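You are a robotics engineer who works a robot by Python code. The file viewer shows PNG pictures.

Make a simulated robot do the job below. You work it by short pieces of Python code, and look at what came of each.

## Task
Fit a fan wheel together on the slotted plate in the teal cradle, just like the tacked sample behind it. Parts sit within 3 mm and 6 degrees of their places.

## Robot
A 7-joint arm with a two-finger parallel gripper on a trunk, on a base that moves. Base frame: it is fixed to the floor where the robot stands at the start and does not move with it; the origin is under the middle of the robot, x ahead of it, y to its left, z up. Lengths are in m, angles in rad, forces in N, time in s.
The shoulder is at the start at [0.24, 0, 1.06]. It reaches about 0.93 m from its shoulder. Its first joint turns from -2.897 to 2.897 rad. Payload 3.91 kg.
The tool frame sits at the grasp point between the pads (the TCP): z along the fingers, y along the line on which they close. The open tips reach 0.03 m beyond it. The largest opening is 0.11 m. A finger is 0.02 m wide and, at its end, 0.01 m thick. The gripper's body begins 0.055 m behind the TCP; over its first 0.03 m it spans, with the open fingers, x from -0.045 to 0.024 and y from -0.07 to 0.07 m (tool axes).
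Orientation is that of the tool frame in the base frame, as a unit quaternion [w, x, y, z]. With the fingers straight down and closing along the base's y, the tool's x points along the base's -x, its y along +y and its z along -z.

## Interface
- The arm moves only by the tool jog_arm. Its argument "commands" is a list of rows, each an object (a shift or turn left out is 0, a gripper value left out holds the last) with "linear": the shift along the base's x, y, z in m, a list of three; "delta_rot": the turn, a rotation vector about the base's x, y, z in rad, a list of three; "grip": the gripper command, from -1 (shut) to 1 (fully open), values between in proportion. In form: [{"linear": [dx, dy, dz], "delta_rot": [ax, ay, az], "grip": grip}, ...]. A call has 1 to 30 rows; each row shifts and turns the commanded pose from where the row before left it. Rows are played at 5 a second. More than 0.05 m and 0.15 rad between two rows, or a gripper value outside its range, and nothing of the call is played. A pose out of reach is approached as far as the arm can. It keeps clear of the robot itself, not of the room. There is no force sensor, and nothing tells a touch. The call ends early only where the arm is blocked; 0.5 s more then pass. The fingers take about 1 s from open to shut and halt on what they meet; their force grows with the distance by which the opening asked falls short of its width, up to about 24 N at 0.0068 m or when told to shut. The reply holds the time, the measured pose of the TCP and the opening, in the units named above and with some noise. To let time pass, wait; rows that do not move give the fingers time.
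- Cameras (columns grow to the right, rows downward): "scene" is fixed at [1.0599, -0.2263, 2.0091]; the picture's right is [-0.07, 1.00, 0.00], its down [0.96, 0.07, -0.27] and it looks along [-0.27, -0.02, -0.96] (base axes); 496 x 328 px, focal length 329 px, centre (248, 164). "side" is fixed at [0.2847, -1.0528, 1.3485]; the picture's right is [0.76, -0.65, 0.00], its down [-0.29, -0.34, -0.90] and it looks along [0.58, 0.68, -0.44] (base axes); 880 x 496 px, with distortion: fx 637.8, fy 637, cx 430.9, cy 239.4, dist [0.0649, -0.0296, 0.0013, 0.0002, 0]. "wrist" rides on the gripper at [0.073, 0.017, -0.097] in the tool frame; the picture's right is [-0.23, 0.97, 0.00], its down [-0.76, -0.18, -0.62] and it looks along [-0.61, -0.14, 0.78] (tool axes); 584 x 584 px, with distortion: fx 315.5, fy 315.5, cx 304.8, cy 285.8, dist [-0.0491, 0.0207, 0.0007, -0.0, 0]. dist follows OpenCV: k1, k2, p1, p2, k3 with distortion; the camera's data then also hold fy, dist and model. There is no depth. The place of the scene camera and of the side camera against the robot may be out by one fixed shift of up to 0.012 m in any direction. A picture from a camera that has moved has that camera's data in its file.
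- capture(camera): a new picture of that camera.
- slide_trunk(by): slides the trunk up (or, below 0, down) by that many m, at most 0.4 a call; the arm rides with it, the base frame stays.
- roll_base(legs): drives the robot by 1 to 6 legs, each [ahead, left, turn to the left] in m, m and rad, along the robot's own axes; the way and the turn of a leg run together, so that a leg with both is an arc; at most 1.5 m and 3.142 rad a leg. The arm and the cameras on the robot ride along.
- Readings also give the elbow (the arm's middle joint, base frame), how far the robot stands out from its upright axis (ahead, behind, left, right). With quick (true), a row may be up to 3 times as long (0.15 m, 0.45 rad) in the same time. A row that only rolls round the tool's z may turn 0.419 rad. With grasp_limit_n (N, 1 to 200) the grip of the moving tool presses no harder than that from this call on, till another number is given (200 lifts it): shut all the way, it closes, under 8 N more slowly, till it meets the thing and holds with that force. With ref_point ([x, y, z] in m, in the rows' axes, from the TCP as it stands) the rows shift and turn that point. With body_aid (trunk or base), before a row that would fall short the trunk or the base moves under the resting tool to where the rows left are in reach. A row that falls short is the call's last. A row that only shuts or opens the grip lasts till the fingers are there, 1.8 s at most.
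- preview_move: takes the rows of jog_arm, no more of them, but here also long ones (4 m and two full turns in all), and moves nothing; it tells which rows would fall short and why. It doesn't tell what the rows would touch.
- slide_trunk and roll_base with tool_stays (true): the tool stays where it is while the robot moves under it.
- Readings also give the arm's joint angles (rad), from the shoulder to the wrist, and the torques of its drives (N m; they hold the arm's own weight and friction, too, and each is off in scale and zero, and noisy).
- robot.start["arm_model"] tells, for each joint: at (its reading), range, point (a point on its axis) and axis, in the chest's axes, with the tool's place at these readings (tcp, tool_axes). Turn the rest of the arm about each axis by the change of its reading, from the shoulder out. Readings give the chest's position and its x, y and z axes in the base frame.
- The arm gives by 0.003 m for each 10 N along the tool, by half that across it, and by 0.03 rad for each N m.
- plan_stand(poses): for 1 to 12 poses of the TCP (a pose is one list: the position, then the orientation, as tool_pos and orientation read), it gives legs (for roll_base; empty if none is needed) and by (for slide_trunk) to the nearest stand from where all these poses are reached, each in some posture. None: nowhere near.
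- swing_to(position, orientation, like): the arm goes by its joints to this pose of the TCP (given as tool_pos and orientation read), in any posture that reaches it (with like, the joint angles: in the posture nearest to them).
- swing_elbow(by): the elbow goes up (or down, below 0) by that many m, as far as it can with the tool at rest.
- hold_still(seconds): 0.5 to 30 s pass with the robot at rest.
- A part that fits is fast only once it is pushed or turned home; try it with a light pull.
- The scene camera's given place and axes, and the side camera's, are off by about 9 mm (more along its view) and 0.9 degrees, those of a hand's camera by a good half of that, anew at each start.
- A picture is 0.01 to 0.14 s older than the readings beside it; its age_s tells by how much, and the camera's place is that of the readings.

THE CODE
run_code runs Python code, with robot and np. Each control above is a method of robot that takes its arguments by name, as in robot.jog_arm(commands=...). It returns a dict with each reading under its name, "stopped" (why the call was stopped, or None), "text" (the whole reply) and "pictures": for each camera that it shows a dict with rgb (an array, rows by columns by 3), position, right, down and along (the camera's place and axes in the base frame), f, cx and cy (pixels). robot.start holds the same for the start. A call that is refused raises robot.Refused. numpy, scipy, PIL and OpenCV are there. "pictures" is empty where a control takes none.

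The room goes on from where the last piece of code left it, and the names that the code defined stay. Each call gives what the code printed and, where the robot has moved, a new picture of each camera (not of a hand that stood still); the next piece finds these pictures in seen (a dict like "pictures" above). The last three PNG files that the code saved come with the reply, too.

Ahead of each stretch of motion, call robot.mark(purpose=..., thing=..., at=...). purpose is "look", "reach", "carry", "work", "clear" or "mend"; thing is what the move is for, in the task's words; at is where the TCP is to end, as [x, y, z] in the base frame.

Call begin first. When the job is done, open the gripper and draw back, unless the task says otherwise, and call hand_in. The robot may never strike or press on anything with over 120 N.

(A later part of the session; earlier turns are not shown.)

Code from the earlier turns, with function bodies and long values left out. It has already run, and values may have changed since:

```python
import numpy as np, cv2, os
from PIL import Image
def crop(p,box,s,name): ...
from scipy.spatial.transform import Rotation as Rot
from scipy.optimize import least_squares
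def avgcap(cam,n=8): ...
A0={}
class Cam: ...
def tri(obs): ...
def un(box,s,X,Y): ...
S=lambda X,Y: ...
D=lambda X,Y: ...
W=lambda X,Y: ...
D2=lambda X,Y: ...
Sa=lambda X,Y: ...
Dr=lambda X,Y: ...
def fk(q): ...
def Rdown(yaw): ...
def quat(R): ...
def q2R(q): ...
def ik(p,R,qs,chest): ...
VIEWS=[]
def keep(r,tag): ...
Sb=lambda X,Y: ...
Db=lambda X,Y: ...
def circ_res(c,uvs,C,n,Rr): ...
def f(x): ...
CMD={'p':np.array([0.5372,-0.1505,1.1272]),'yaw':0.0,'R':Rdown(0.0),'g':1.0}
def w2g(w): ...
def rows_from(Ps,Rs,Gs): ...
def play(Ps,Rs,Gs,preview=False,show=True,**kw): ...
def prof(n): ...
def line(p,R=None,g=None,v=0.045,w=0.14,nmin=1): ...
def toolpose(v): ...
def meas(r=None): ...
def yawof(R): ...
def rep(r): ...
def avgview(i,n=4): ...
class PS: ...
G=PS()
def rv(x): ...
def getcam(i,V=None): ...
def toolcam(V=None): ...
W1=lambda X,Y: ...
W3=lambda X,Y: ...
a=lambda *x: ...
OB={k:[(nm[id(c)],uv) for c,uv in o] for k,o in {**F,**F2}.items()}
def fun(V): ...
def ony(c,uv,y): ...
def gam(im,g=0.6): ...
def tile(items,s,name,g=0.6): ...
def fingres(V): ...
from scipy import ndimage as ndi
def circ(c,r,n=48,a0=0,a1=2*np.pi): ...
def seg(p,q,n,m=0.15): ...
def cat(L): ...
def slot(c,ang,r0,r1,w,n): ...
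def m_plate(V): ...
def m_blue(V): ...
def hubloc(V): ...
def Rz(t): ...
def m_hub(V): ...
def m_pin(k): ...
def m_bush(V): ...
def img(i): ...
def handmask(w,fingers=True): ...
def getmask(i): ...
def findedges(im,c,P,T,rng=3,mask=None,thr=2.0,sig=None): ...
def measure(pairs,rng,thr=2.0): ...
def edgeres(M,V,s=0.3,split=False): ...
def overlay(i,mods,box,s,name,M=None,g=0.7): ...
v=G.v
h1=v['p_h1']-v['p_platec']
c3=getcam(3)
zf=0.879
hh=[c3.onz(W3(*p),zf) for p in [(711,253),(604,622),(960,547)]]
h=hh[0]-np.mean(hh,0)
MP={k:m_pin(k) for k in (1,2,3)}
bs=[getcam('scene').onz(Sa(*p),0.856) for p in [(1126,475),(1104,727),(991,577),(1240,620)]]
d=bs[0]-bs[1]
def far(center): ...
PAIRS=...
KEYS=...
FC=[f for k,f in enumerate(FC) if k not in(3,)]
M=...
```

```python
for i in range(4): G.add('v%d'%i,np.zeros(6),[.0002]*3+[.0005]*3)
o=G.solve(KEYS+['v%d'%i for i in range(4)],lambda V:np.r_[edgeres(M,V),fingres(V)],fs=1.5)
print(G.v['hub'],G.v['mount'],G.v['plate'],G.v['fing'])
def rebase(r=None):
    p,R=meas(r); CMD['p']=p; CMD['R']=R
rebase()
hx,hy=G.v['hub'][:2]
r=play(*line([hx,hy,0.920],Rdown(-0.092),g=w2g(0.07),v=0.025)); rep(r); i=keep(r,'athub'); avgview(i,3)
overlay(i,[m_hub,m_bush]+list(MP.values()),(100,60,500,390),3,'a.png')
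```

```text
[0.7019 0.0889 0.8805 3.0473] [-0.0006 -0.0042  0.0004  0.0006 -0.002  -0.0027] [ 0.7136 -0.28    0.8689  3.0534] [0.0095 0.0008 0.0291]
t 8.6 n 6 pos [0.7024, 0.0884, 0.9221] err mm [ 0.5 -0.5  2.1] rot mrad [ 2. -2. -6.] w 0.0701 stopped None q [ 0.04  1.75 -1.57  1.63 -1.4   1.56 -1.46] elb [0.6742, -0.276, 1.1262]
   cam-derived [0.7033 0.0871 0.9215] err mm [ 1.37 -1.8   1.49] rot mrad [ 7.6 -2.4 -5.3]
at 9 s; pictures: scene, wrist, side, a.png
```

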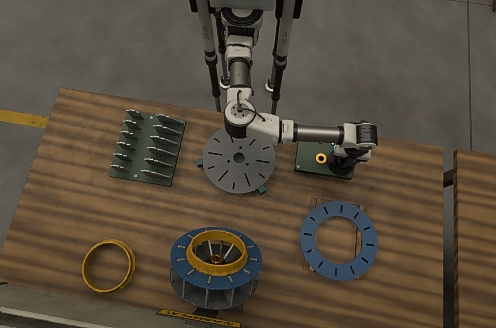

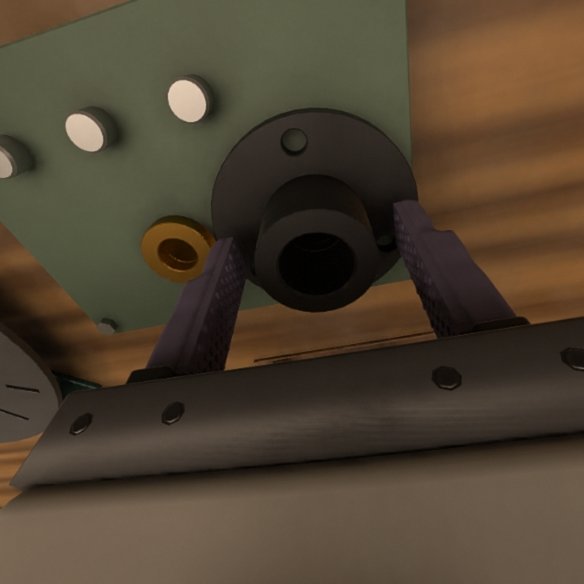

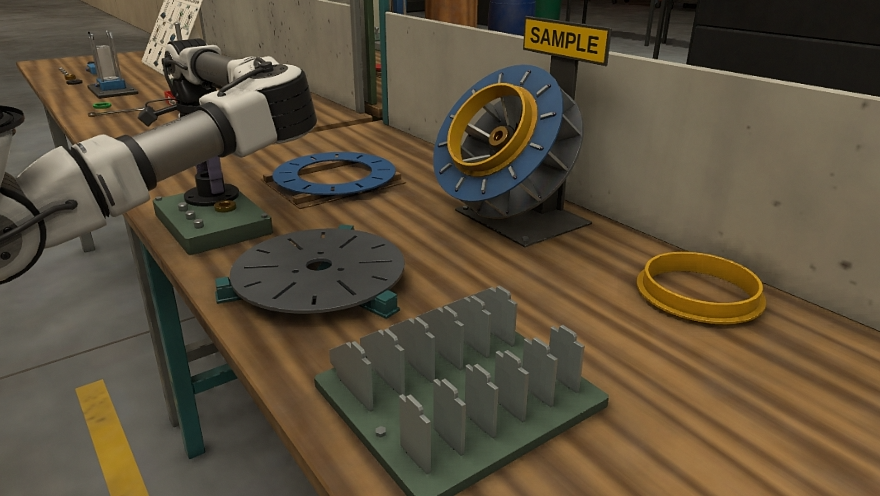

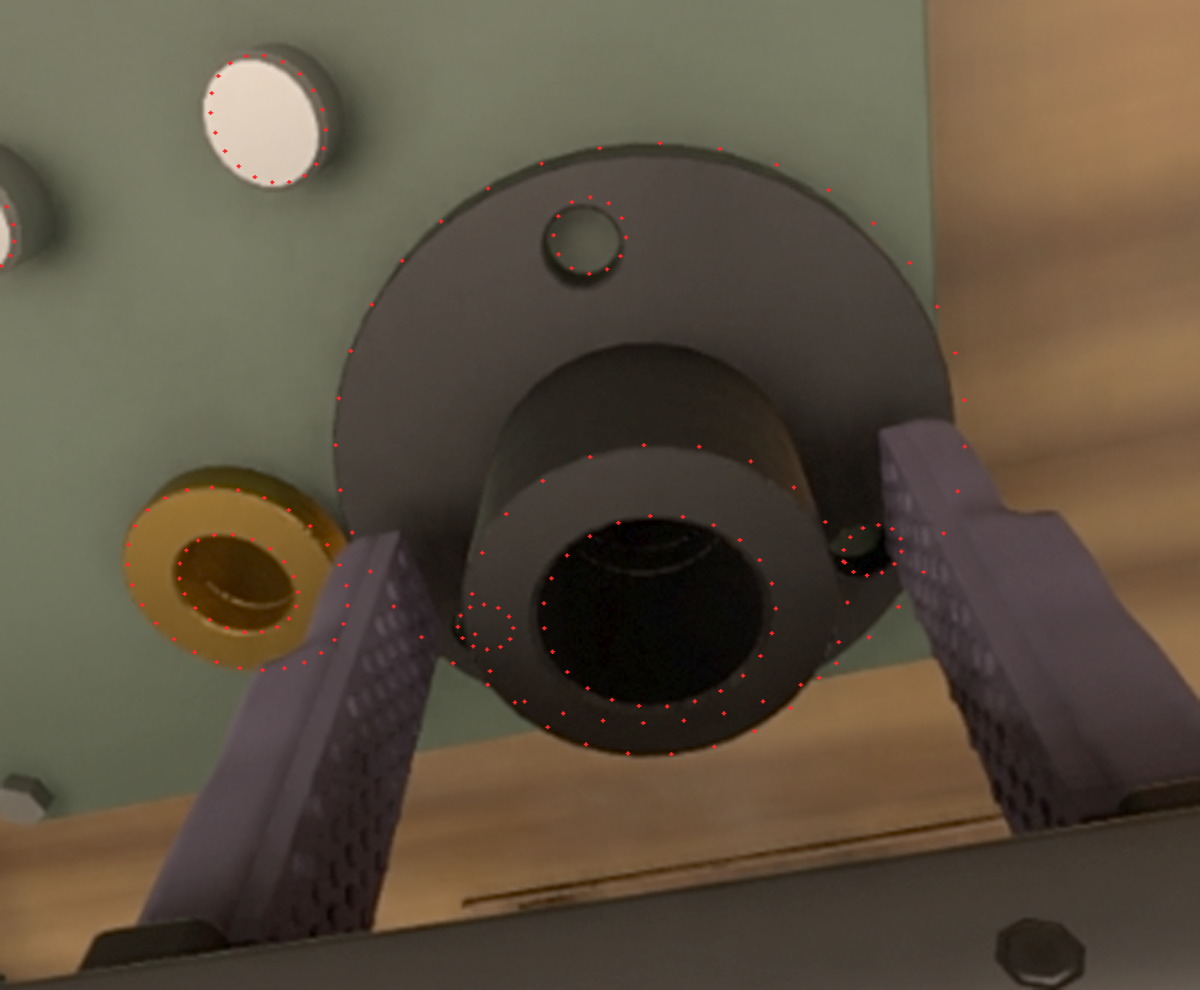

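```python
def hubvis(V,c,P):
    Rf,Rb,Ri,pcd,rh,h=V['hubdim']; ctr=V['hub'][:3]; k=np.ones(len(P),bool)
    low=P[:,2]<ctr[2]+h/2
    for f in np.linspace(0.02,1,8):
        z=ctr[2]+h*f; Q=P+(c.pos-P)*((z-P[:,2])/(c.pos[2]-P[:,2]))[:,None]
        k&=~(low&(np.linalg.norm(Q[:,:2]-ctr[:2],axis=1)<Rb+.002))
    rad=P[:,:2]-ctr[:2]; outer=low&(np.linalg.norm(rad,axis=1)>Rf-.001)
    k&=~(outer&(((c.pos-P)[:,:2]*rad).sum(1)>0))
    return k
PAIRS=[(i,m_plate) for i in ['scene','side',0,1,2,3,4]]+[(i,m_blue) for i in ['scene','side',1,2,3]]+[(i,m_hub,hubvis) for i in [0,3,4]]+[(i,m_bush) for i in [0,3,4]]+[(i,MP[k]) for i in [0,1,3,4] for k in (1,2,3)]
for i in range(5): G.add('v%d'%i,np.zeros(6),[.001]*3+[.003]*3)
VK=['v%d'%i for i in range(5)]
for rng in (4,2,1.5):
    M=measure([p for p in PAIRS if p[0]!=4],1.3)+measure([p for p in PAIRS if p[0]==4],rng); o=G.solve(KEYS+VK,lambda V:np.r_[edgeres(M,V),fingres(V)],fs=1.5)
for k in KEYS+VK: print(k,G.v[k].round(5).tolist(),(G.sd[k]*1e3).round(2))
for m,r_ in zip(M,edgeres(M,G.v,1,True)): print(m[0],m[1].__name__,len(r_),np.median(np.abs(r_)).round(2),end=' | ')
print()
for i,v in enumerate(VIEWS):
    p,R=toolpose(v); t,Rq,_=fk(np.array(v['q']))
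    print(i,'reading-cam',((v['tool_pos']-p)*1e3).round(1),(Rot.from_matrix(q2R(v['ori'])@R.T).as_rotvec()*1e3).round(1),'fk-cam',((t+v['chest']-p)*1e3).round(1),(Rot.from_matrix(Rq@R.T).as_rotvec()*1e3).round(1),v['chest'])
overlay(4,[m_hub,m_bush]+list(MP.values()),(0,60,460,390),3,'a.png')
```

```text
mount [-0.00039, -0.00392, 0.00048, 0.0007, -0.00203, -8e-05] [0.58 0.29 1.22 1.35 1.43 1.54]
scene [0.00655, 0.00155, -0.0025, 0.00439, 0.00738, 0.00243] [3.59 3.11 2.41 2.5  2.86 1.83]
side [-0.00804, -0.00252, -0.01136, 0.00321, -0.00319, -0.00131] [2.08 2.65 1.45 0.52 0.5  1.77]
fing [0.00952, 0.00096, 0.02955] [0.12 0.38 0.93]
plate [0.7126, -0.28013, 0.86884, 3.05081] [1.03 0.83 1.47 1.74]
platedim [0.13184, 0.02003, 0.039, 0.00494, 0.06171, 0.11249, 0.09363, 0.11849, 0.00559] [0.31 0.09 0.12 0.05 0.18 0.28 0.24 0.29 0.05]
blue [0.97576, 0.08296, 0.86023, 3.05005] [1.32 0.77 1.5  1.84]
bluedim [0.13216, 0.08007, 0.09325, 0.1192, 0.00644] [0.31 0.2  0.25 0.3  0.09]
hub [0.7023, 0.08836, 0.88021, 3.0488] [0.89 0.52 1.48 2.23]
hubdim [0.0497, 0.02461, 0.0151, 0.03962, 0.00488, 0.03568] [0.15 0.08 0.05 0.12 0.04 0.16]
pin1 [0.62772, -0.03101] [0.81 0.5 ]
pin2 [0.63184, 0.01402] [0.8  0.48]
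pin3 [0.63598, 0.05903] [0.81 0.49]
pindim [0.88319, 0.00706] [1.45 0.02]
bush [0.69618, 0.01535, 0.88017] [0.87 0.5  1.47]
bushdim [0.01878, 0.01017] [0.06 0.05]
v0 [-0.00016, 8e-05, 0.00065, 0.00083, -0.00061, 0.00047] [0.68 0.63 0.58 1.42 1.68 1.34]
v1 [0.00031, 8e-05, -0.00053, 0.00025, 0.00048, 0.00081] [0.57 0.62 0.53 1.47 1.53 1.3 ]
v2 [-0.0006, 3e-05, -0.00027, -0.00168, -0.00021, -0.00102] [0.66 0.63 0.57 1.24 1.54 1.41]
v3 [0.00036, -0.00103, -0.00035, 0.00091, 0.00083, -0.0002] [0.53 0.52 0.49 1.36 1.5  1.3 ]
v4 [0.00012, 0.00086, 0.00064, -0.00165, -0.0009, 0.00123] [0.54 0.52 0.56 1.42 1.55 1.34]
scene m_plate 244 0.09 | side m_plate 244 0.1 | 0 m_plate 76 0.09 | 1 m_plate 202 0.12 | 2 m_plate 126 0.13 | 3 m_plate 89 0.15 | scene m_blue 196 0.09 | side m_blue 196 0.15 | 1 m_blue 13 0.15 | 2 m_blue 164 0.14 | 3 m_blue 43 0.12 | 0 m_hub 93 0.22 | 3 m_hub 99 0.19 | 0 m_bush 48 0.25 | 3 m_bush 48 0.15 | 0 <lambda> 10 0.32 | 0 <lambda> 20 0.21 | 0 <lambda> 20 0.22 | 1 <lambda> 16 0.17 | 1 <lambda> 10 0.13 | 1 <lambda> 20 0.2 | 3 <lambda> 20 0.07 | 3 <lambda> 20 0.07 | 3 <lambda> 20 0.05 | 4 m_plate 22 0.21 | 4 m_hub 71 0.37 | 4 m_bush 26 0.22 | 4 <lambda> 6 0.05 | 4 <lambda> 20 0.08 | 4 <lambda> 20 0.07 | 
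0 reading-cam [-1.1 -0.3 -0.1] [ 0.6  0.6 -0.2] fk-cam [ 0.8  1.6 -0.9] [-1.6 -0.2 -2.9] [0.1407, 0.0012, 1.0589]
1 reading-cam [-2.2  2.2  1.1] [0.8 0.7 1.3] fk-cam [-0.5  1.3  0.8] [-1.5 -0.1 -3.4] [0.2182, -0.2938, 1.0609]
2 reading-cam [-0.5 -0.1  0.4] [-1.1 -1.7 -2. ] fk-cam [-0.2 -0.4  0.1] [-1.3  0.2 -5.8] [0.2186, -0.2946, 1.0598]
3 reading-cam [ 0.7 -0.2 -1.3] [-3.3  1.  -3.4] fk-cam [ 0.4 -0.8  0.1] [-2.  -1.4 -5.3] [0.2186, -0.2945, 1.0598]
4 reading-cam [-0.9  1.3  0.6] [-5.7  0.3 -0.7] fk-cam [ 0.3 -0.   0.3] [-4.4 -0.8 -0.9] [0.2186, -0.2946, 1.0598]
at 9 s; pictures: a.png
```

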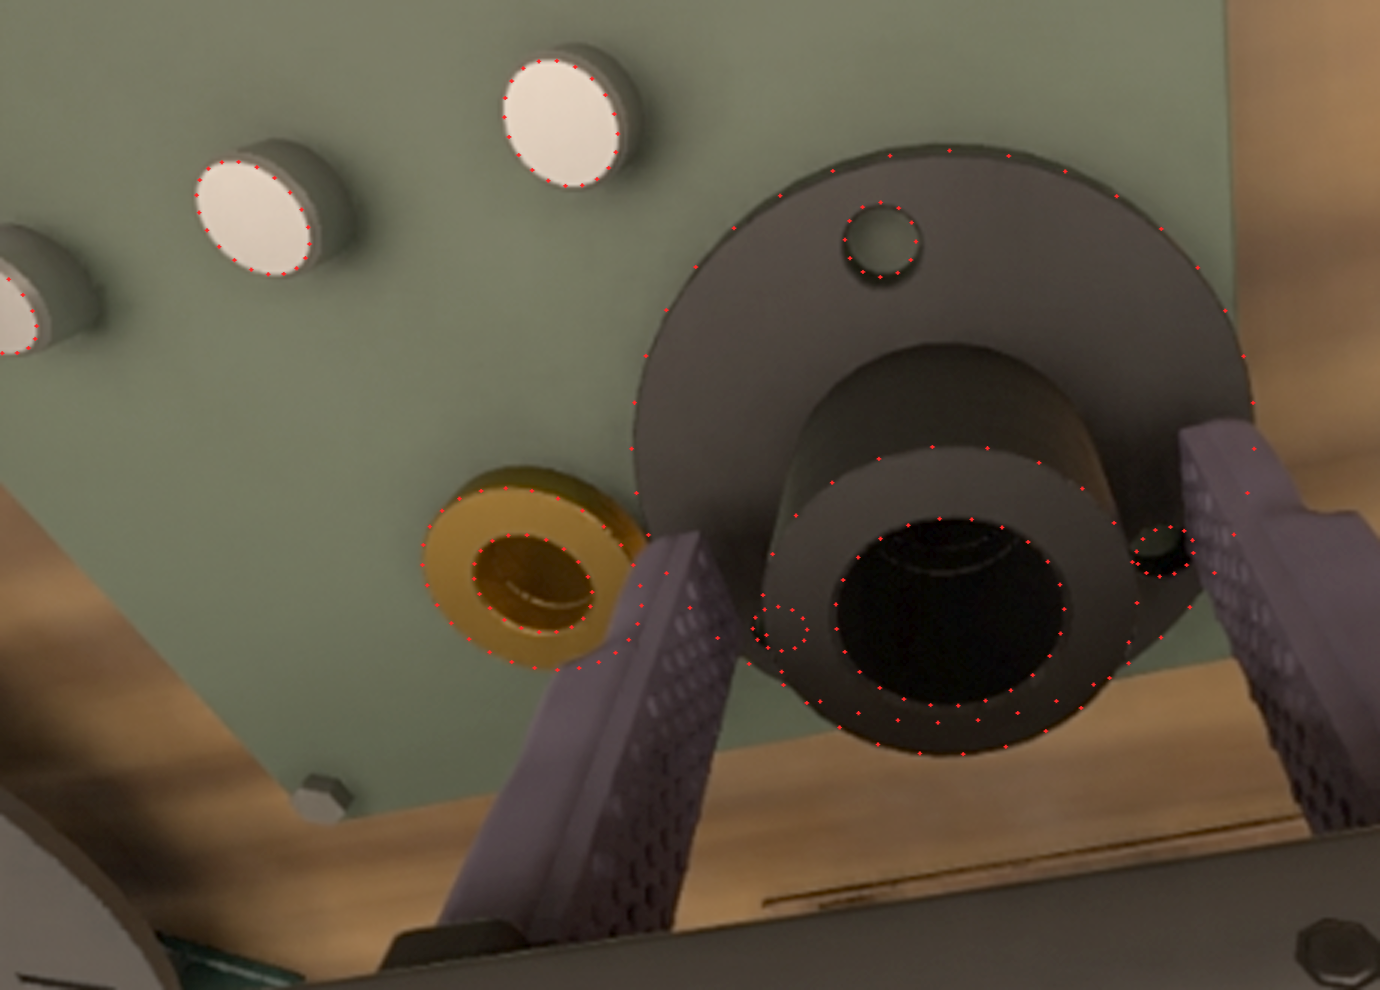

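```python
def grip(g,**kw):
    r=robot.jog_arm(commands=[{'grip':float(g)}],**kw); CMD['g']=float(g)
    print('grip t',r['time_s'],'w',r['width'],'pos',r['tool_pos'],r['stopped']); return r
r=grip(-1); i=keep(r,'hubgrip'); rep(r)
robot.mark(purpose='carry',thing='hub',at=[0.713,-0.280,0.918])
r=play(*line(CMD['p']+[0,0,0.05],v=0.02)); rep(r); i=keep(r,'hublift'); avgview(i,3); print(r['joint torques'])
crop(robot.capture(camera='side')['pictures']['side'],(145,110,285,260),7,'a.png')
```

```text
grip t 9.8 w 0.0498 pos [0.7026, 0.0883, 0.9219] None
   cam-derived [0.7043 0.0871 0.9212] err mm [ 2.41 -1.72  1.25] rot mrad [ 3.8 -2.  -1.9]
t 11.0 n 4 pos [0.7046, 0.0896, 0.9719] err mm [2.7 0.7 1.9] rot mrad [-0. -2. -6.] w 0.0498 stopped None q [ 0.03  1.81 -1.51  1.58 -1.33  1.63 -1.48] elb [0.6678, -0.2719, 1.1467]
   cam-derived [0.7036 0.0898 0.974 ] err mm [1.73 0.95 4.  ] rot mrad [ 5.9 -0.5 -3.7]
[0.26, 19.05, 17.58, -2.47, -0.06, -0.08, 0.01]
at 11 s; pictures: scene, wrist, side, a.png
```

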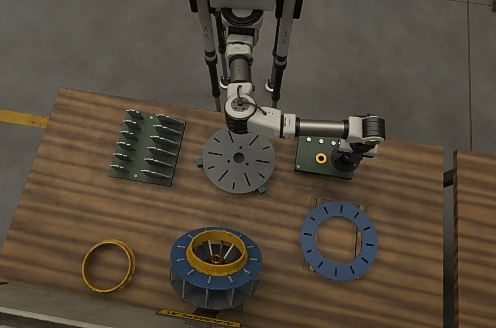

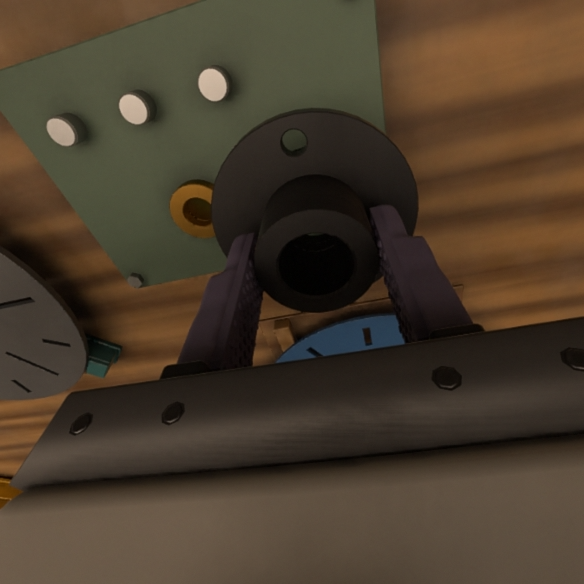

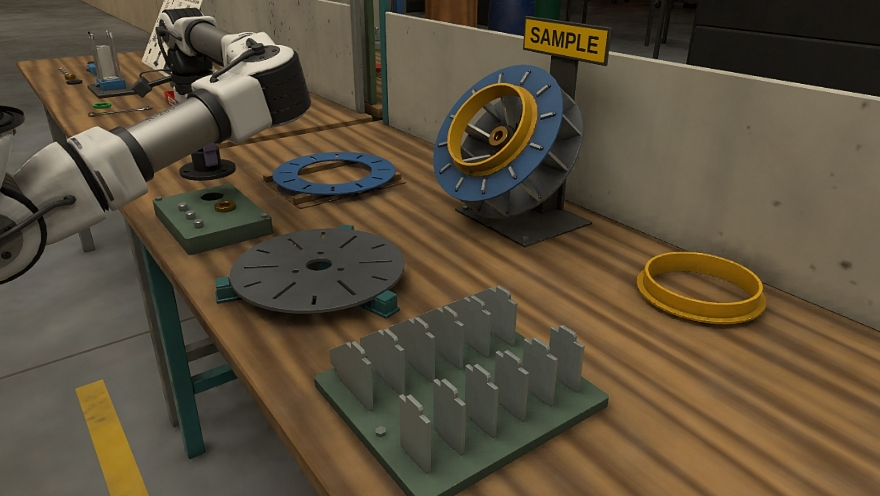

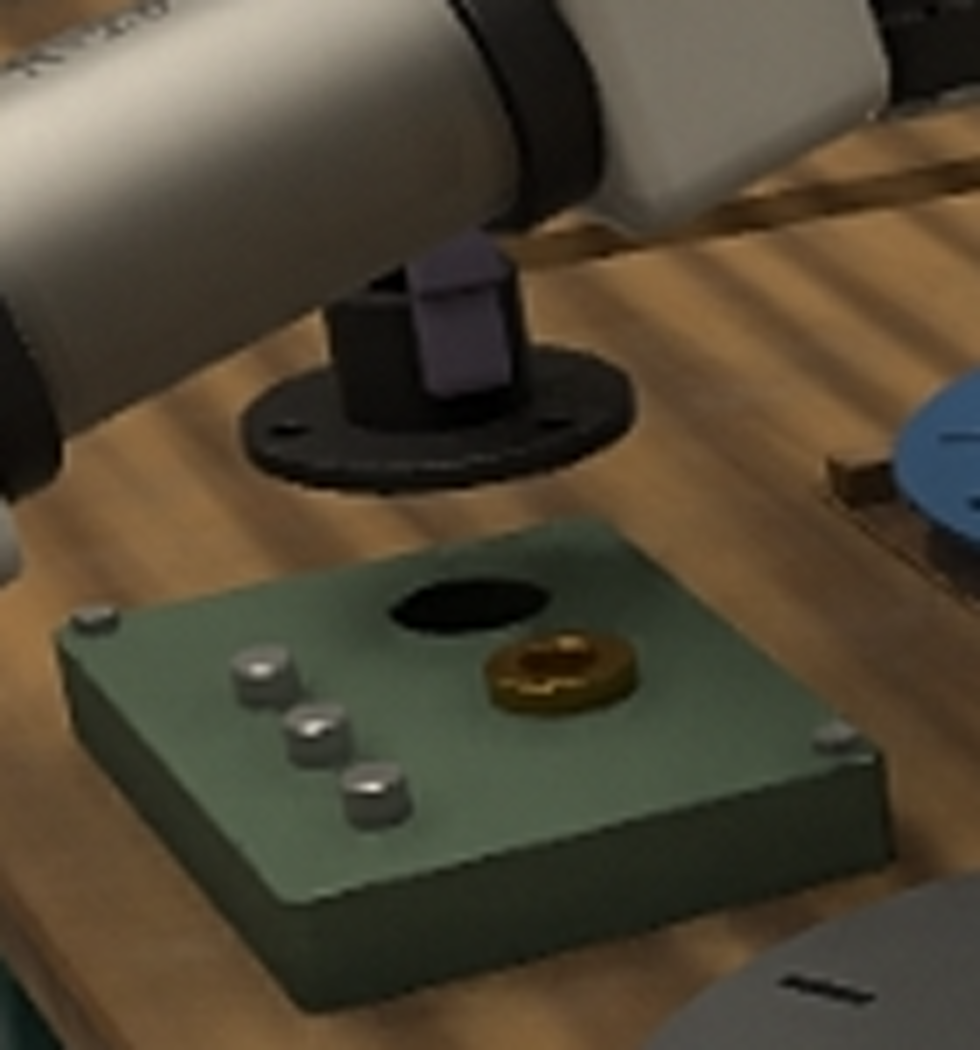

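```python
def shift(dp=(0,0,0),dr=(0,0,0)):
    CMD['p']=CMD['p']+np.array(dp); CMD['R']=rv(dr)@CMD['R']
shift((.0019,0,.002),(.003,-.0015,-.004))
# hub in the tool frame
def fit_held(i,loc,x0,keepf=None,rngs=(4,2,1.5),sig=(.003,.003,.003,.01,.01,.02),thr=1.5):
    c=toolcam(); im=img(i); mk=getmask(i); P,T=loc; x=np.array(x0,float); R0=np.diag([-1.,1,-1])
    def tf(x): R=rv(x[3:5].tolist()+[0])@R0@Rz(x[5]); return P@R.T+x[:3],T@R.T
    for rng in rngs:
        Pw,Tw=tf(x); oi,q,n,g=findedges(im,c,Pw,Tw,rng,mk,thr)
        if keepf is not None: k=keepf[oi]; oi,q,n=oi[k],q[k],n[k]
        def f(x):
            r=((c.proj(tf(x)[0][oi])-q)*n).sum(1)/.3; return np.r_[np.sign(r)*1.5*np.sqrt(np.log1p((r/1.5)**2)),(x-x0)/np.array(sig)]
        o=least_squares(f,x,x_scale=1e-3); x=o.x
    sd=np.sqrt(np.diag(np.linalg.inv(o.jac.T@o.jac)))
    return x,sd,tf(x)[0],np.median(np.abs(((c.proj(tf(x)[0][oi])-q)*n).sum(1))),len(oi)
P_,_=m_hub(G.v); kv=hubvis(G.v,getcam(4),P_)
for i in (4,5,6):
    x,sd,Pw,e,n=fit_held(i,hubloc(G.v),[.001,0,.042,0,0,np.pi],kv); print(i,x.round(5),(sd*1e3).round(2),e,n)
px,py,pz,pps=G.v['plate']
r=play(*line([px+.001,py,0.942],Rdown(pps-np.pi))); rep(r); i=keep(r,'huboverplate'); avgview(i,3)
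overlay(i,[m_plate],(0,0,584,400),2.6,'a.png')
```

```text
4 [0.0012 0.0001 0.0421 0.0039 0.0017 3.1461] [0.06 0.04 0.09 1.46 1.61 2.13] 0.2615717400166057 71
5 [0.0011 0.0001 0.0419 0.0032 0.0017 3.147 ] [0.06 0.04 0.1  1.52 2.   2.44] 0.3461722902884956 60
6 [0.001  0.0001 0.042  0.0024 0.0009 3.1392] [0.07 0.04 0.11 1.46 2.09 2.27] 0.30671480967674375 60
t 13.9 n 12 pos [0.7143, -0.281, 0.9412] err mm [ 0.7 -0.9 -0.8] rot mrad [-6.  4.  3.] w 0.0498 stopped None q [ 1.05  1.69 -1.39  2.15 -1.37  1.66 -1.94] elb [0.5282, -0.5888, 1.1117]
   cam-derived [ 0.7139 -0.2805  0.9407] err mm [ 0.29 -0.34 -1.25] rot mrad [-2.1  4.3  5. ]
at 14 s; pictures: scene, wrist, side, a.png
```

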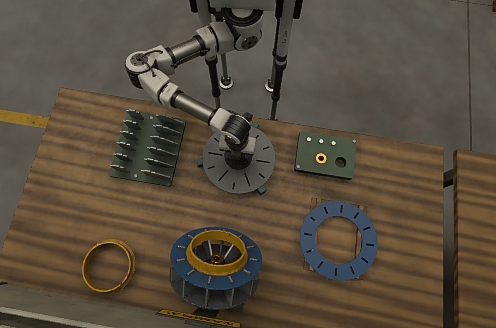

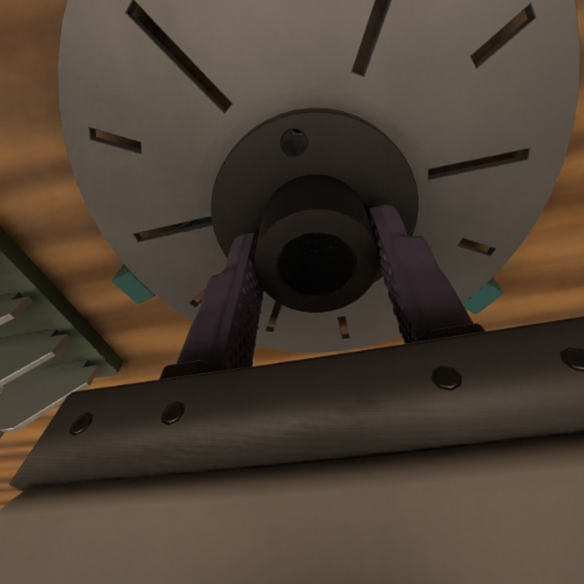

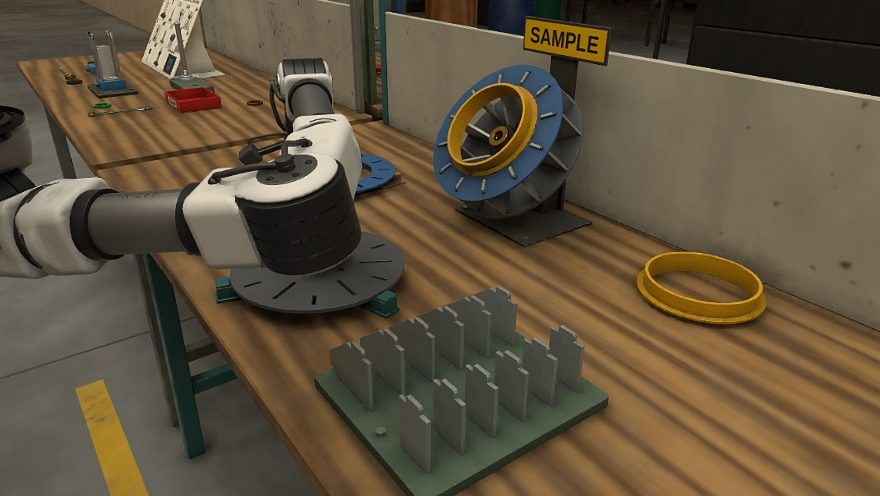

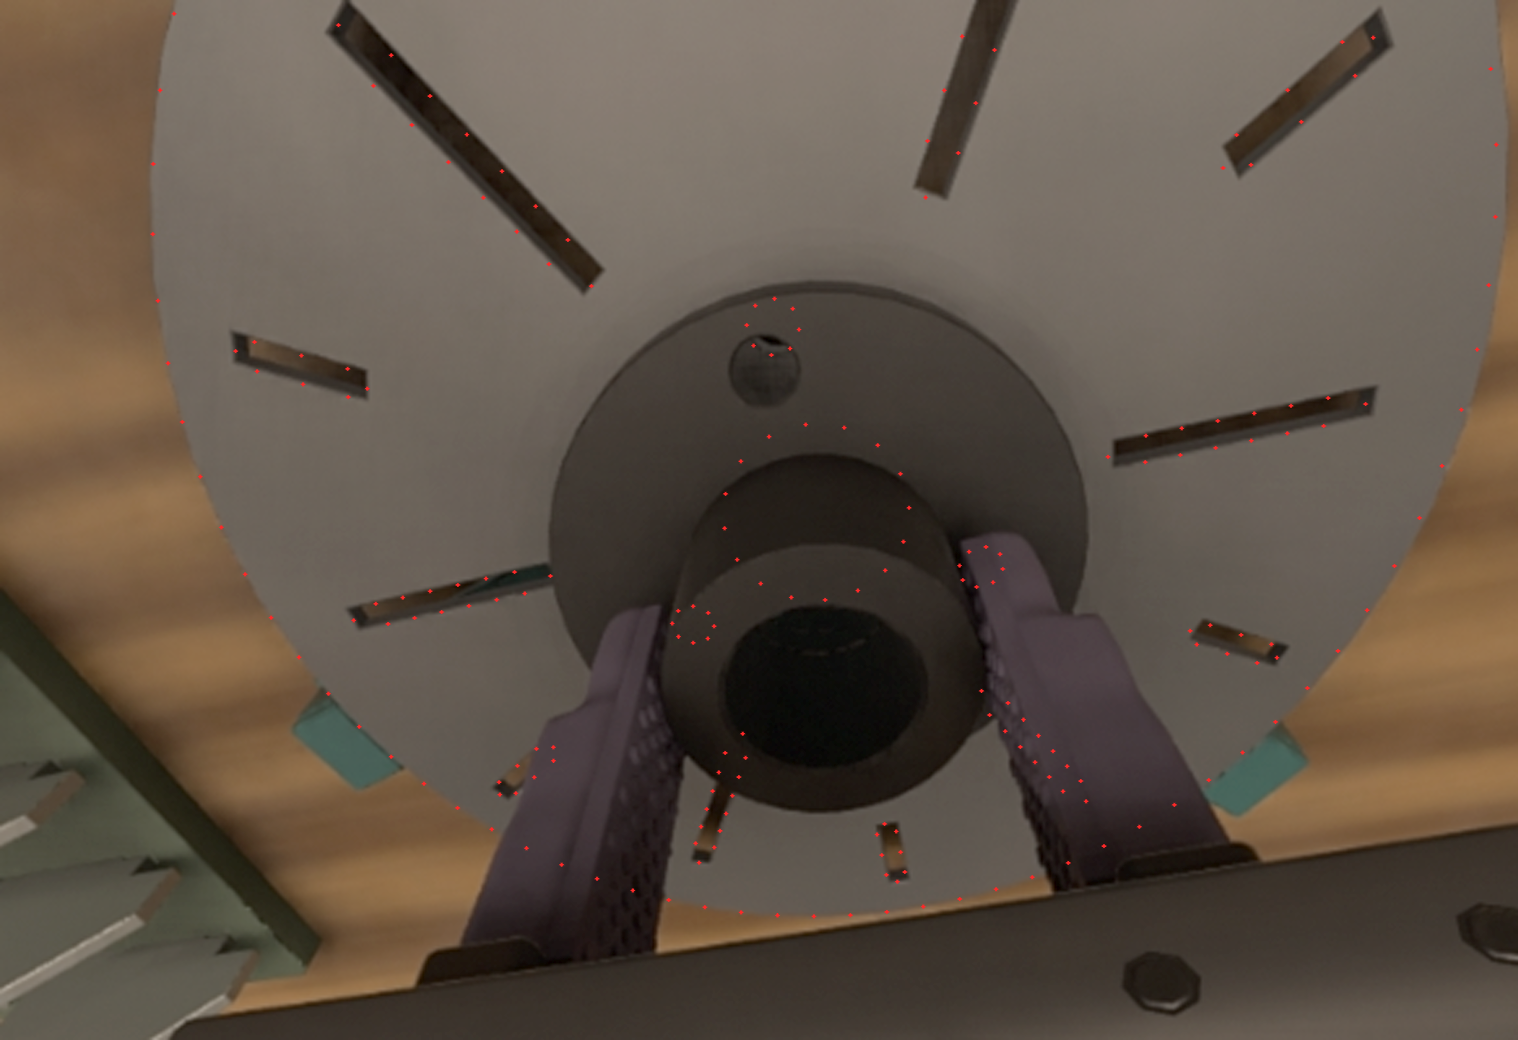

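```python
def rev(c): return c[0],-c[1]
def m_plate(V):
    x,y,z,ps=V['plate']; R_,rc,pcd,rh,l0,l1,s0,s1,w=V['platedim']; c=a(x,y,z)
    L=[circ(c,rc,16)]
    for k in range(3): t=ps+k*2*np.pi/3; L.append(circ(c+pcd*a(np.cos(t),np.sin(t),0),rh,8))
    for k in range(12): L+=slot(c,ps+k*np.pi/6,*((s0,s1,w,4) if k%2==0 else (l0,l1,w,8)))
    L.append(rev(circ(c,R_,90)))
    return cat(L)
m_plate.first=True
def m_blue(V):
    x,y,z,ps=V['blue']; Ro,Ri,s0,s1,w=V['bluedim']; c=a(x,y,z); L=[]
    for k in range(12): L+=slot(c,ps+k*np.pi/6,s0,s1,w,4)
    L+=[rev(circ(c,Ro,72)),circ(c,Ri,48)]
    return cat(L)
m_blue.first=True
def findedges(im,c,P,T,rng=3,mask=None,thr=2.0,first=False):
    uv=c.proj(P); t=c.proj(P+T*1e-4)-uv; t/=np.linalg.norm(t,axis=1)[:,None]+1e-12; n=np.stack([t[:,1],-t[:,0]],1)
    H,W_=im.shape[:2]; cam=(P-c.pos)@c.R
    ok=(cam[:,2]>0.02)&(np.hypot(cam[:,0],cam[:,1])<1.6*cam[:,2])&(uv[:,0]>rng+2)&(uv[:,0]<W_-rng-3)&(uv[:,1]>rng+2)&(uv[:,1]<H-rng-3)
    if mask is not None: ok[ok]&=mask[uv[ok,1].round().astype(int),uv[ok,0].round().astype(int)]==0
    s=np.arange(-np.ceil(rng)-1.5,np.ceil(rng)+1.51,0.25); idx=np.where(ok)[0]
    pts=uv[idx,None,None]+n[idx,None,None]*s[None,:,None,None]+t[idx,None,None]*np.array([-.7,0,.7])[None,None,:,None]
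    pr=np.stack([ndi.map_coordinates(im[...,k],[pts[...,1],pts[...,0]],order=1,mode='nearest').mean(-1) for k in range(3)],-1)
    g=np.linalg.norm(ndi.gaussian_filter1d(pr,1.6,axis=1,order=1),axis=-1)*4
    oi=[];oq=[];og=[]
    for j,i in enumerate(idx):
        gg=g[j]; pk=np.where((gg[1:-1]>gg[:-2])&(gg[1:-1]>=gg[2:]))[0]+1; pk=pk[np.abs(s[pk])<=rng]
        if not len(pk): continue
        k=pk[np.argmax(gg[pk]*np.exp(-.5*(s[pk]/rng)**2))]
        if first: k=pk[gg[pk]>=0.45*gg[k]][0]
        if gg[k]<thr: continue
        d=s[k]+.25*.5*(gg[k-1]-gg[k+1])/(gg[k-1]-2*gg[k]+gg[k+1])
        oi.append(i);oq.append(uv[i]+n[i]*d);og.append(gg[k])
    oi=np.array(oi,int)
    return oi,np.array(oq).reshape(-1,2),n[oi],np.array(og)
def measure(pairs,rng,thr=2.5):
    M=[]
    for pr in pairs:
        i,mod=pr[:2]
        P,T=mod(G.v); oi,q,n,g=findedges(img(i),getcam(i),P,T,rng,getmask(i),thr,getattr(mod,'first',False))
        if len(pr)>2: k=pr[2](G.v,getcam(i),P)[oi]; oi,q,n=oi[k],q[k],n[k]
        M.append((i,mod,oi,q,n))
    return M
def addmask(i,pts,cam=None,d=3):
    cam=getcam(i) if cam is None else cam; m=np.zeros((584,584),np.uint8)
    pts=np.asarray(pts); pts=pts[((pts-cam.pos)@cam.R)[:,2]>0.01]
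    cv2.fillConvexPoly(m,cv2.convexHull(np.clip(cam.proj(pts),-3000,3000).round().astype(np.int32)),1)
    VIEWS[i]['mask']=getmask(i)|cv2.dilate(m,np.ones((2*d+1,2*d+1),np.uint8))
VS=[.0008]*3+[.0025]*3
def vtool(i):
    p,R=toolpose(VIEWS[i]); d=G.v.get('v%d'%i,np.zeros(6)); return p+d[:3],rv(d[3:])@R
def locate(i,mods,rngs=(5,3,2,1.5),show=True):
    G.add('v%d'%i,np.zeros(6),VS)
    for rng in rngs:
        M=measure([(i,)+(m if isinstance(m,tuple) else (m,)) for m in mods],rng); G.solve(['v%d'%i],lambda V:edgeres(M,V),fs=1.5 if rng<2.5 else 4)
    e=edgeres(M,G.v,1); p,R=vtool(i)
    if show: print('view',i,'n',len(e),'med px',np.median(np.abs(e)).round(2),'d',(G.v['v%d'%i]*1e3).round(1),'tool',p.round(4),'err mm',((p-CMD['p'])*1e3).round(2),'rot',(Rot.from_matrix(R@CMD['R'].T).as_rotvec()*1e3).round(1))
    return p,R
def cyl(c,r,z0,z1): return np.r_[circ(a(c[0],c[1],z0),r,24)[0],circ(a(c[0],c[1],z1),r,24)[0]]
def hubmask_held(i):
    addmask(i,cyl((.001,0),.0505,.041,.051),toolcam()); addmask(i,cyl((.001,0),.0255,.005,.042),toolcam())
hubmask_held(7); locate(7,[m_plate]); hubmask_held(6); locate(6,[m_plate]+list(MP.values()))
PAIRS=[(i,m_plate) for i in ['scene','side',0,1,2,3,4,6,7]]+[(i,m_blue) for i in ['scene','side',1,2,3,6]]+[(i,m_hub,hubvis) for i in [0,3,4]]+[(i,m_bush) for i in [0,3,4]]+[(i,MP[k]) for i in [0,1,3,4,6] for k in (1,2,3)]
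for i in range(5): G.pr['v%d'%i]=(np.zeros(6),np.array(VS))
VK=['v%d'%i for i in [0,1,2,3,4,6,7]]
for rng in (2,1.5):
    M=measure(PAIRS,rng); o=G.solve(KEYS+VK,lambda V:np.r_[edgeres(M,V),fingres(V)],fs=1.5)
for k in KEYS+VK: print(k,G.v[k].round(5).tolist(),(G.sd[k]*1e3).round(2))
p,R=locate(7,[m_plate],(2,1.5))
x,sd,Pw,e,n=fit_held(6,hubloc(G.v),[.001,0,.042,0,0,np.pi],kv); print(x)
print('spigot - plate',(p+R@(x[:3]+[0,0,.012])-G.v['plate'][:3])*1e3,'yaw diff',yawof(R)+x[5]-G.v['plate'][3])
overlay(7,[m_plate],(0,0,584,400),2.6,'a.png')
```

```text
view 7 n 147 med px 0.3 d [ 0.7 -0.7 -0.8 -1.8 -0.2 -0.6] tool [ 0.7146 -0.2812  0.9399] err mm [ 0.98 -1.03 -2.09] rot [-3.9  4.1  4.4]
view 6 n 137 med px 0.11 d [ 0.7 -0.1 -1.6 -0.2 -2.  -0.4] tool [0.7043 0.0897 0.9724] err mm [ -9.31 369.8   30.36] rot [ 5.7 -2.5 -5.3]
mount [-0.00032, -0.00385, 0.00013, 0.0012, -0.00215, -0.00011] [0.54 0.22 1.13 0.97 1.03 1.29]
scene [0.00612, 0.00289, -0.0028, 0.00369, 0.00779, 0.0026] [3.17 2.81 1.9  2.3  2.61 1.42]
side [-0.00801, -0.00108, -0.01073, 0.0032, -0.00322, -0.00129] [1.57 1.78 1.3  0.46 0.44 1.35]
fing [0.00953, 0.001, 0.0293] [0.12 0.37 0.9 ]
plate [0.71212, -0.27957, 0.87002, 3.05083] [0.78 0.53 1.23 1.32]
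platedim [0.13165, 0.02, 0.03896, 0.00495, 0.06151, 0.11242, 0.09351, 0.11833, 0.00582] [0.2  0.08 0.1  0.05 0.12 0.19 0.16 0.2  0.03]
blue [0.9749, 0.08299, 0.86149, 3.05015] [0.96 0.55 1.25 1.42]
bluedim [0.13196, 0.07998, 0.09314, 0.11899, 0.00642] [0.21 0.14 0.19 0.22 0.08]
hub [0.70178, 0.08836, 0.88142, 3.05045] [0.71 0.37 1.26 1.91]
hubdim [0.04962, 0.02459, 0.01506, 0.03951, 0.0049, 0.03561] [0.12 0.07 0.05 0.1  0.04 0.15]
pin1 [0.62737, -0.03076] [0.66 0.36]
pin2 [0.63145, 0.01417] [0.66 0.35]
pin3 [0.63557, 0.05909] [0.66 0.35]
pindim [0.88449, 0.00705] [1.22 0.02]
bush [0.69568, 0.01551, 0.88143] [0.69 0.37 1.25]
bushdim [0.01873, 0.01015] [0.05 0.05]
v0 [-0.0, -3e-05, 0.00082, 0.00125, -0.00055, 0.00026] [0.54 0.48 0.46 1.07 1.35 1.02]
v1 [0.00023, 0.0004, -0.00017, 0.00089, 0.00065, 0.00074] [0.41 0.44 0.4  1.13 1.19 0.96]
v2 [-0.00083, 0.00034, 0.0, -0.00112, -0.00052, -0.00076] [0.53 0.42 0.45 0.99 1.18 1.03]
v3 [3e-05, -0.0011, 0.00014, 0.00149, 0.00076, -5e-05] [0.37 0.36 0.33 0.98 1.12 0.94]
v4 [-0.00022, 0.0008, 0.00126, -0.00116, -0.00055, 0.00155] [0.37 0.36 0.36 1.07 1.22 0.98]
v6 [0.00053, -0.00012, -0.00172, -0.00195, 0.00059, -0.00017] [0.37 0.37 0.35 1.03 1.19 0.96]
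v7 [0.0003, -0.0003, -0.00024, -0.00059, -0.00056, -0.00019] [0.47 0.49 0.36 1.04 1.16 0.97]
view 7 n 147 med px 0.2 d [ 0.3 -0.3 -0.2 -0.6 -0.5 -0.2] tool [ 0.7142 -0.2808  0.9405] err mm [ 0.58 -0.64 -1.49] rot [-2.7  3.7  4.8]
numpy/_core/fromnumeric.py:3860: RuntimeWarning: Mean of empty slice.
  return _methods._mean(a, axis=axis, dtype=dtype,
numpy/_core/_methods.py:144: RuntimeWarning: invalid value encountered in scalar divide
  ret = ret.dtype.type(ret / rcount)
[0.001  0.     0.042  0.     0.     3.1416]
spigot - plate [ 0.8682 -1.2645 16.491 ] yaw diff 0.004754674942706316
at 14 s; pictures: a.png
```

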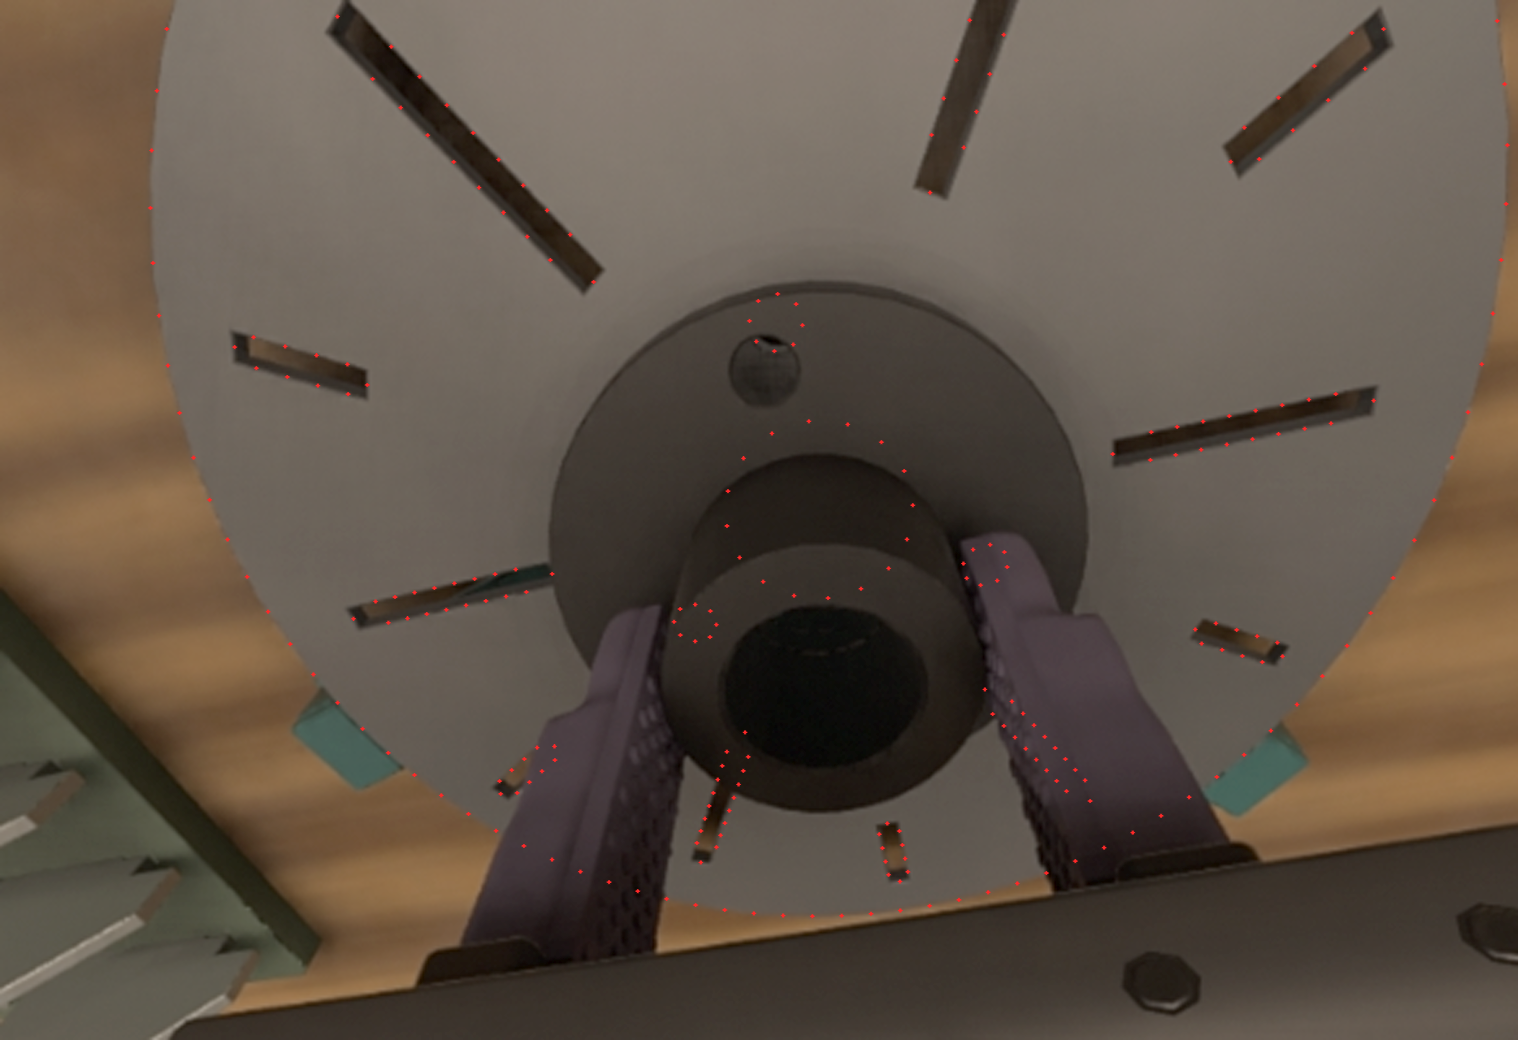

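```python
def setcmd(p,R): CMD['p']=np.array(p); CMD['R']=R
setcmd(p,R)
px,py,pz,pps=G.v['plate']; Rt=Rdown(pps-np.pi); tgt=a(px,py,pz)-Rt@a(.0011,.0001,.042)
p1=tgt+[0,0,.022]; p2=tgt+[0,0,.0065]
Ps=[CMD['p']*.5+p1*.5,p1]+[p1+(p2-p1)*t for t in (.3,.6,.85,1)]
Ps[0][2]=CMD['p'][2]-.002
r=play(Ps,[Rt]*len(Ps),[-1]*len(Ps)); i=keep(r,'hubdown'); avgview(i,3); hubmask_held(i); p,R=locate(i,[m_plate]); print(r['joint torques'])
print('flange top - plate',(p+R@a(.0011,.0001,.042)-G.v['plate'][:3])*1e3)
overlay(i,[m_plate],(150,60,480,330),4,'a.png')
```

```text
t 15.3 n 6 pos [0.7112, -0.2805, 0.9212] err mm [-2.  -0.7  2.7] rot mrad [-2. -8. -7.] w 0.0498 stopped None q [ 1.06  1.67 -1.44  2.17 -1.42  1.62 -1.92] elb [0.5234, -0.5891, 1.1002]
view 8 n 135 med px 0.16 d [-0.7 -0.  -0.7 -2.2 -0.3  0.2] tool [ 0.7122 -0.2799  0.9202] err mm [-1.   -0.12  1.68] rot [-1.2 -7.6 -4.8]
[0.49, 12.82, 14.37, -1.21, 0.35, 0.22, -0.1]
flange top - plate [-0.6738 -0.1613  8.172 ]
at 15 s; pictures: scene, wrist, side, a.png
```

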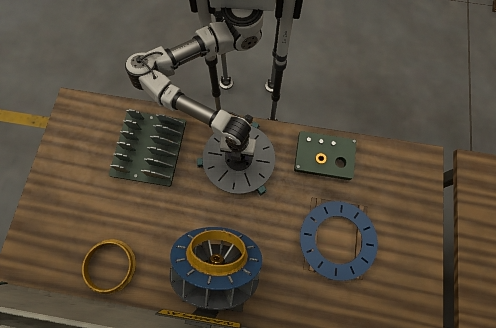

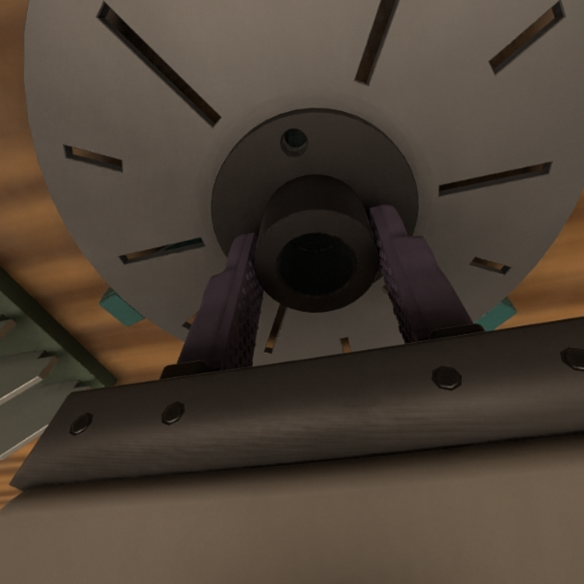

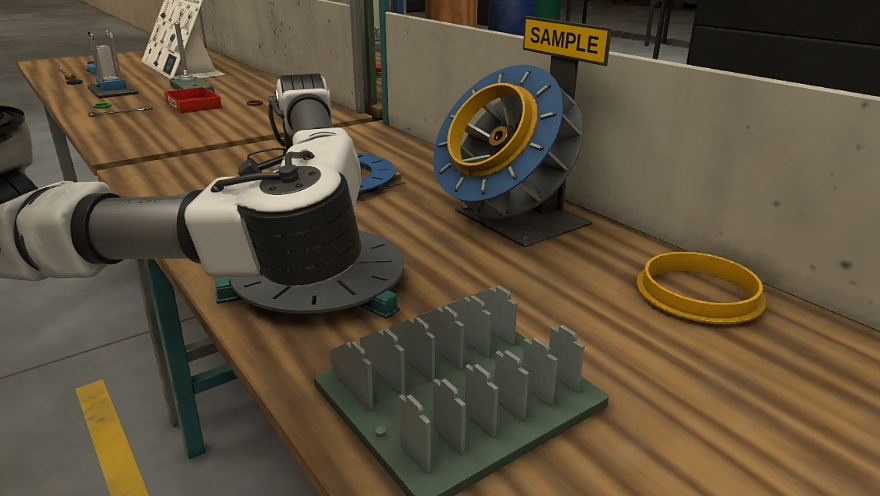

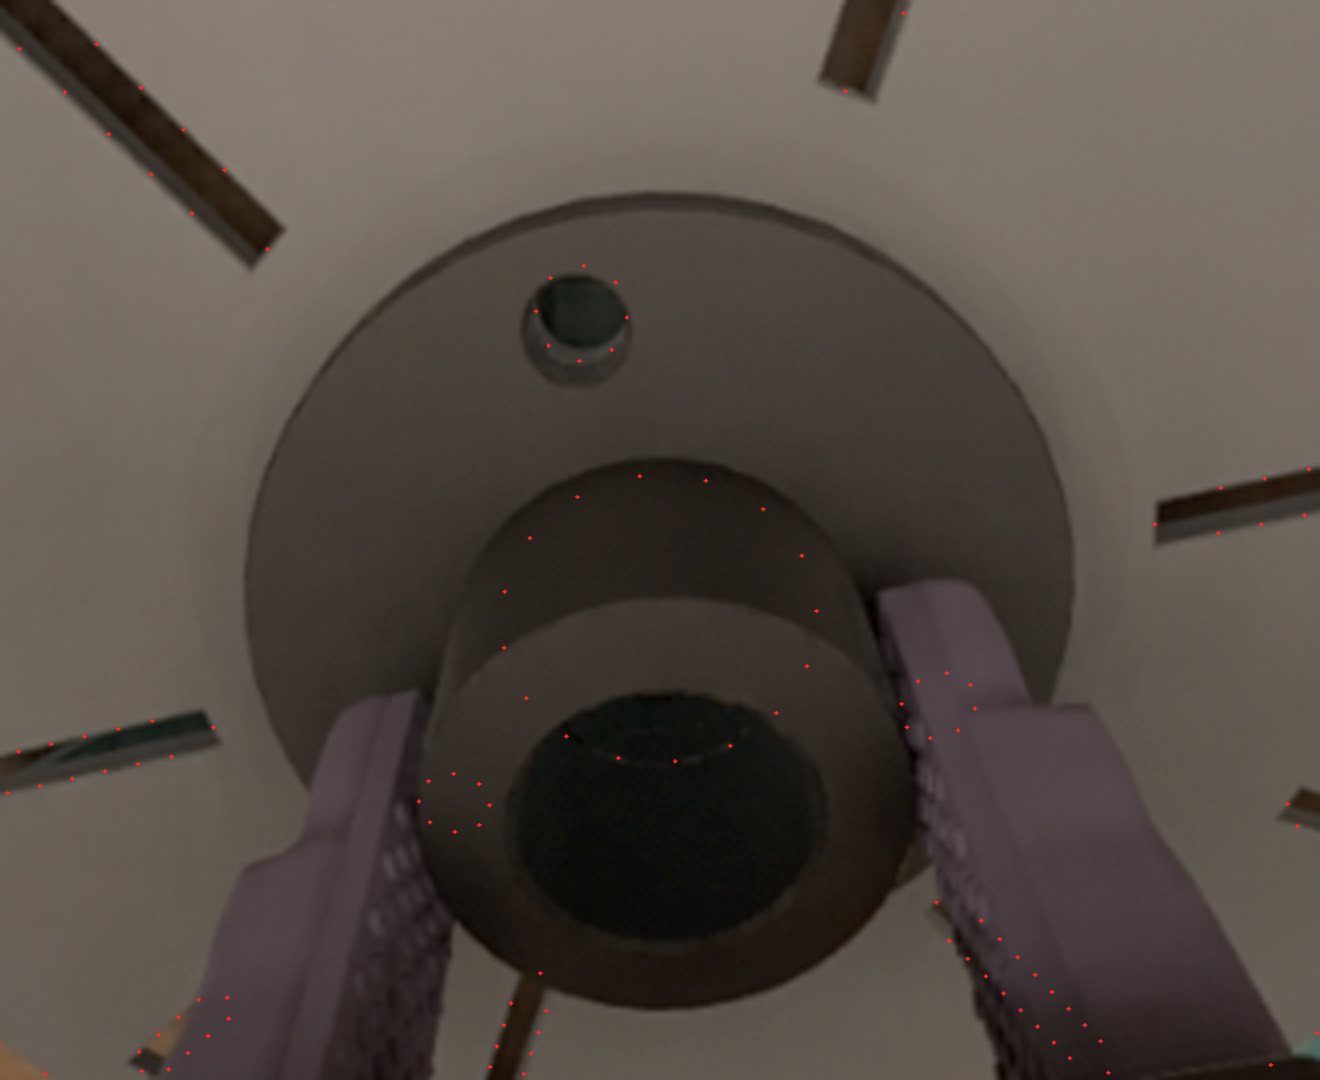

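```python
robot.mark(purpose='work',thing='hub',at=[0.713,-0.280,0.917])
r=play(*line(CMD['p']+[0,0,-.003],nmin=2)); i=keep(r,'hubpress'); avgview(i,3); hubmask_held(i); p,R=locate(i,[m_plate]); print(r['joint torques'])
print('flange top - plate',(p+R@a(.0011,.0001,.042)-G.v['plate'][:3])*1e3)
m=VIEWS[i].pop('mask'); print(fit_held(i,hubloc(G.v),[.001,0,.042,0,0,np.pi],kv)[0]); VIEWS[i]['mask']=m
tile([(VIEWS[8],(260,95,340,175)),(VIEWS[i],(260,95,340,175))],9,'a.png')
```

```text
t 16.0 n 2 pos [0.7113, -0.2805, 0.921] err mm [-1.9 -0.7  5.5] rot mrad [-2. -2. -7.] w 0.0498 stopped None q [ 1.06  1.67 -1.44  2.17 -1.42  1.62 -1.92] elb [0.5234, -0.5891, 1.1002]
view 9 n 135 med px 0.17 d [-2.2 -1.2 -0.3 -1.7  0.7 -1.9] tool [ 0.7124 -0.28    0.92  ] err mm [-0.84 -0.23  4.5 ] rot [ 0.8 -4.9 -4.4]
[0.3, 12.21, 11.07, -0.97, -0.13, -0.13, -0.12]
flange top - plate [-0.635  -0.1875  7.9917]
[0.0011 0.0002 0.0412 0.0038 0.0002 3.152 ]
at 16 s; pictures: scene, wrist, side, a.png
```

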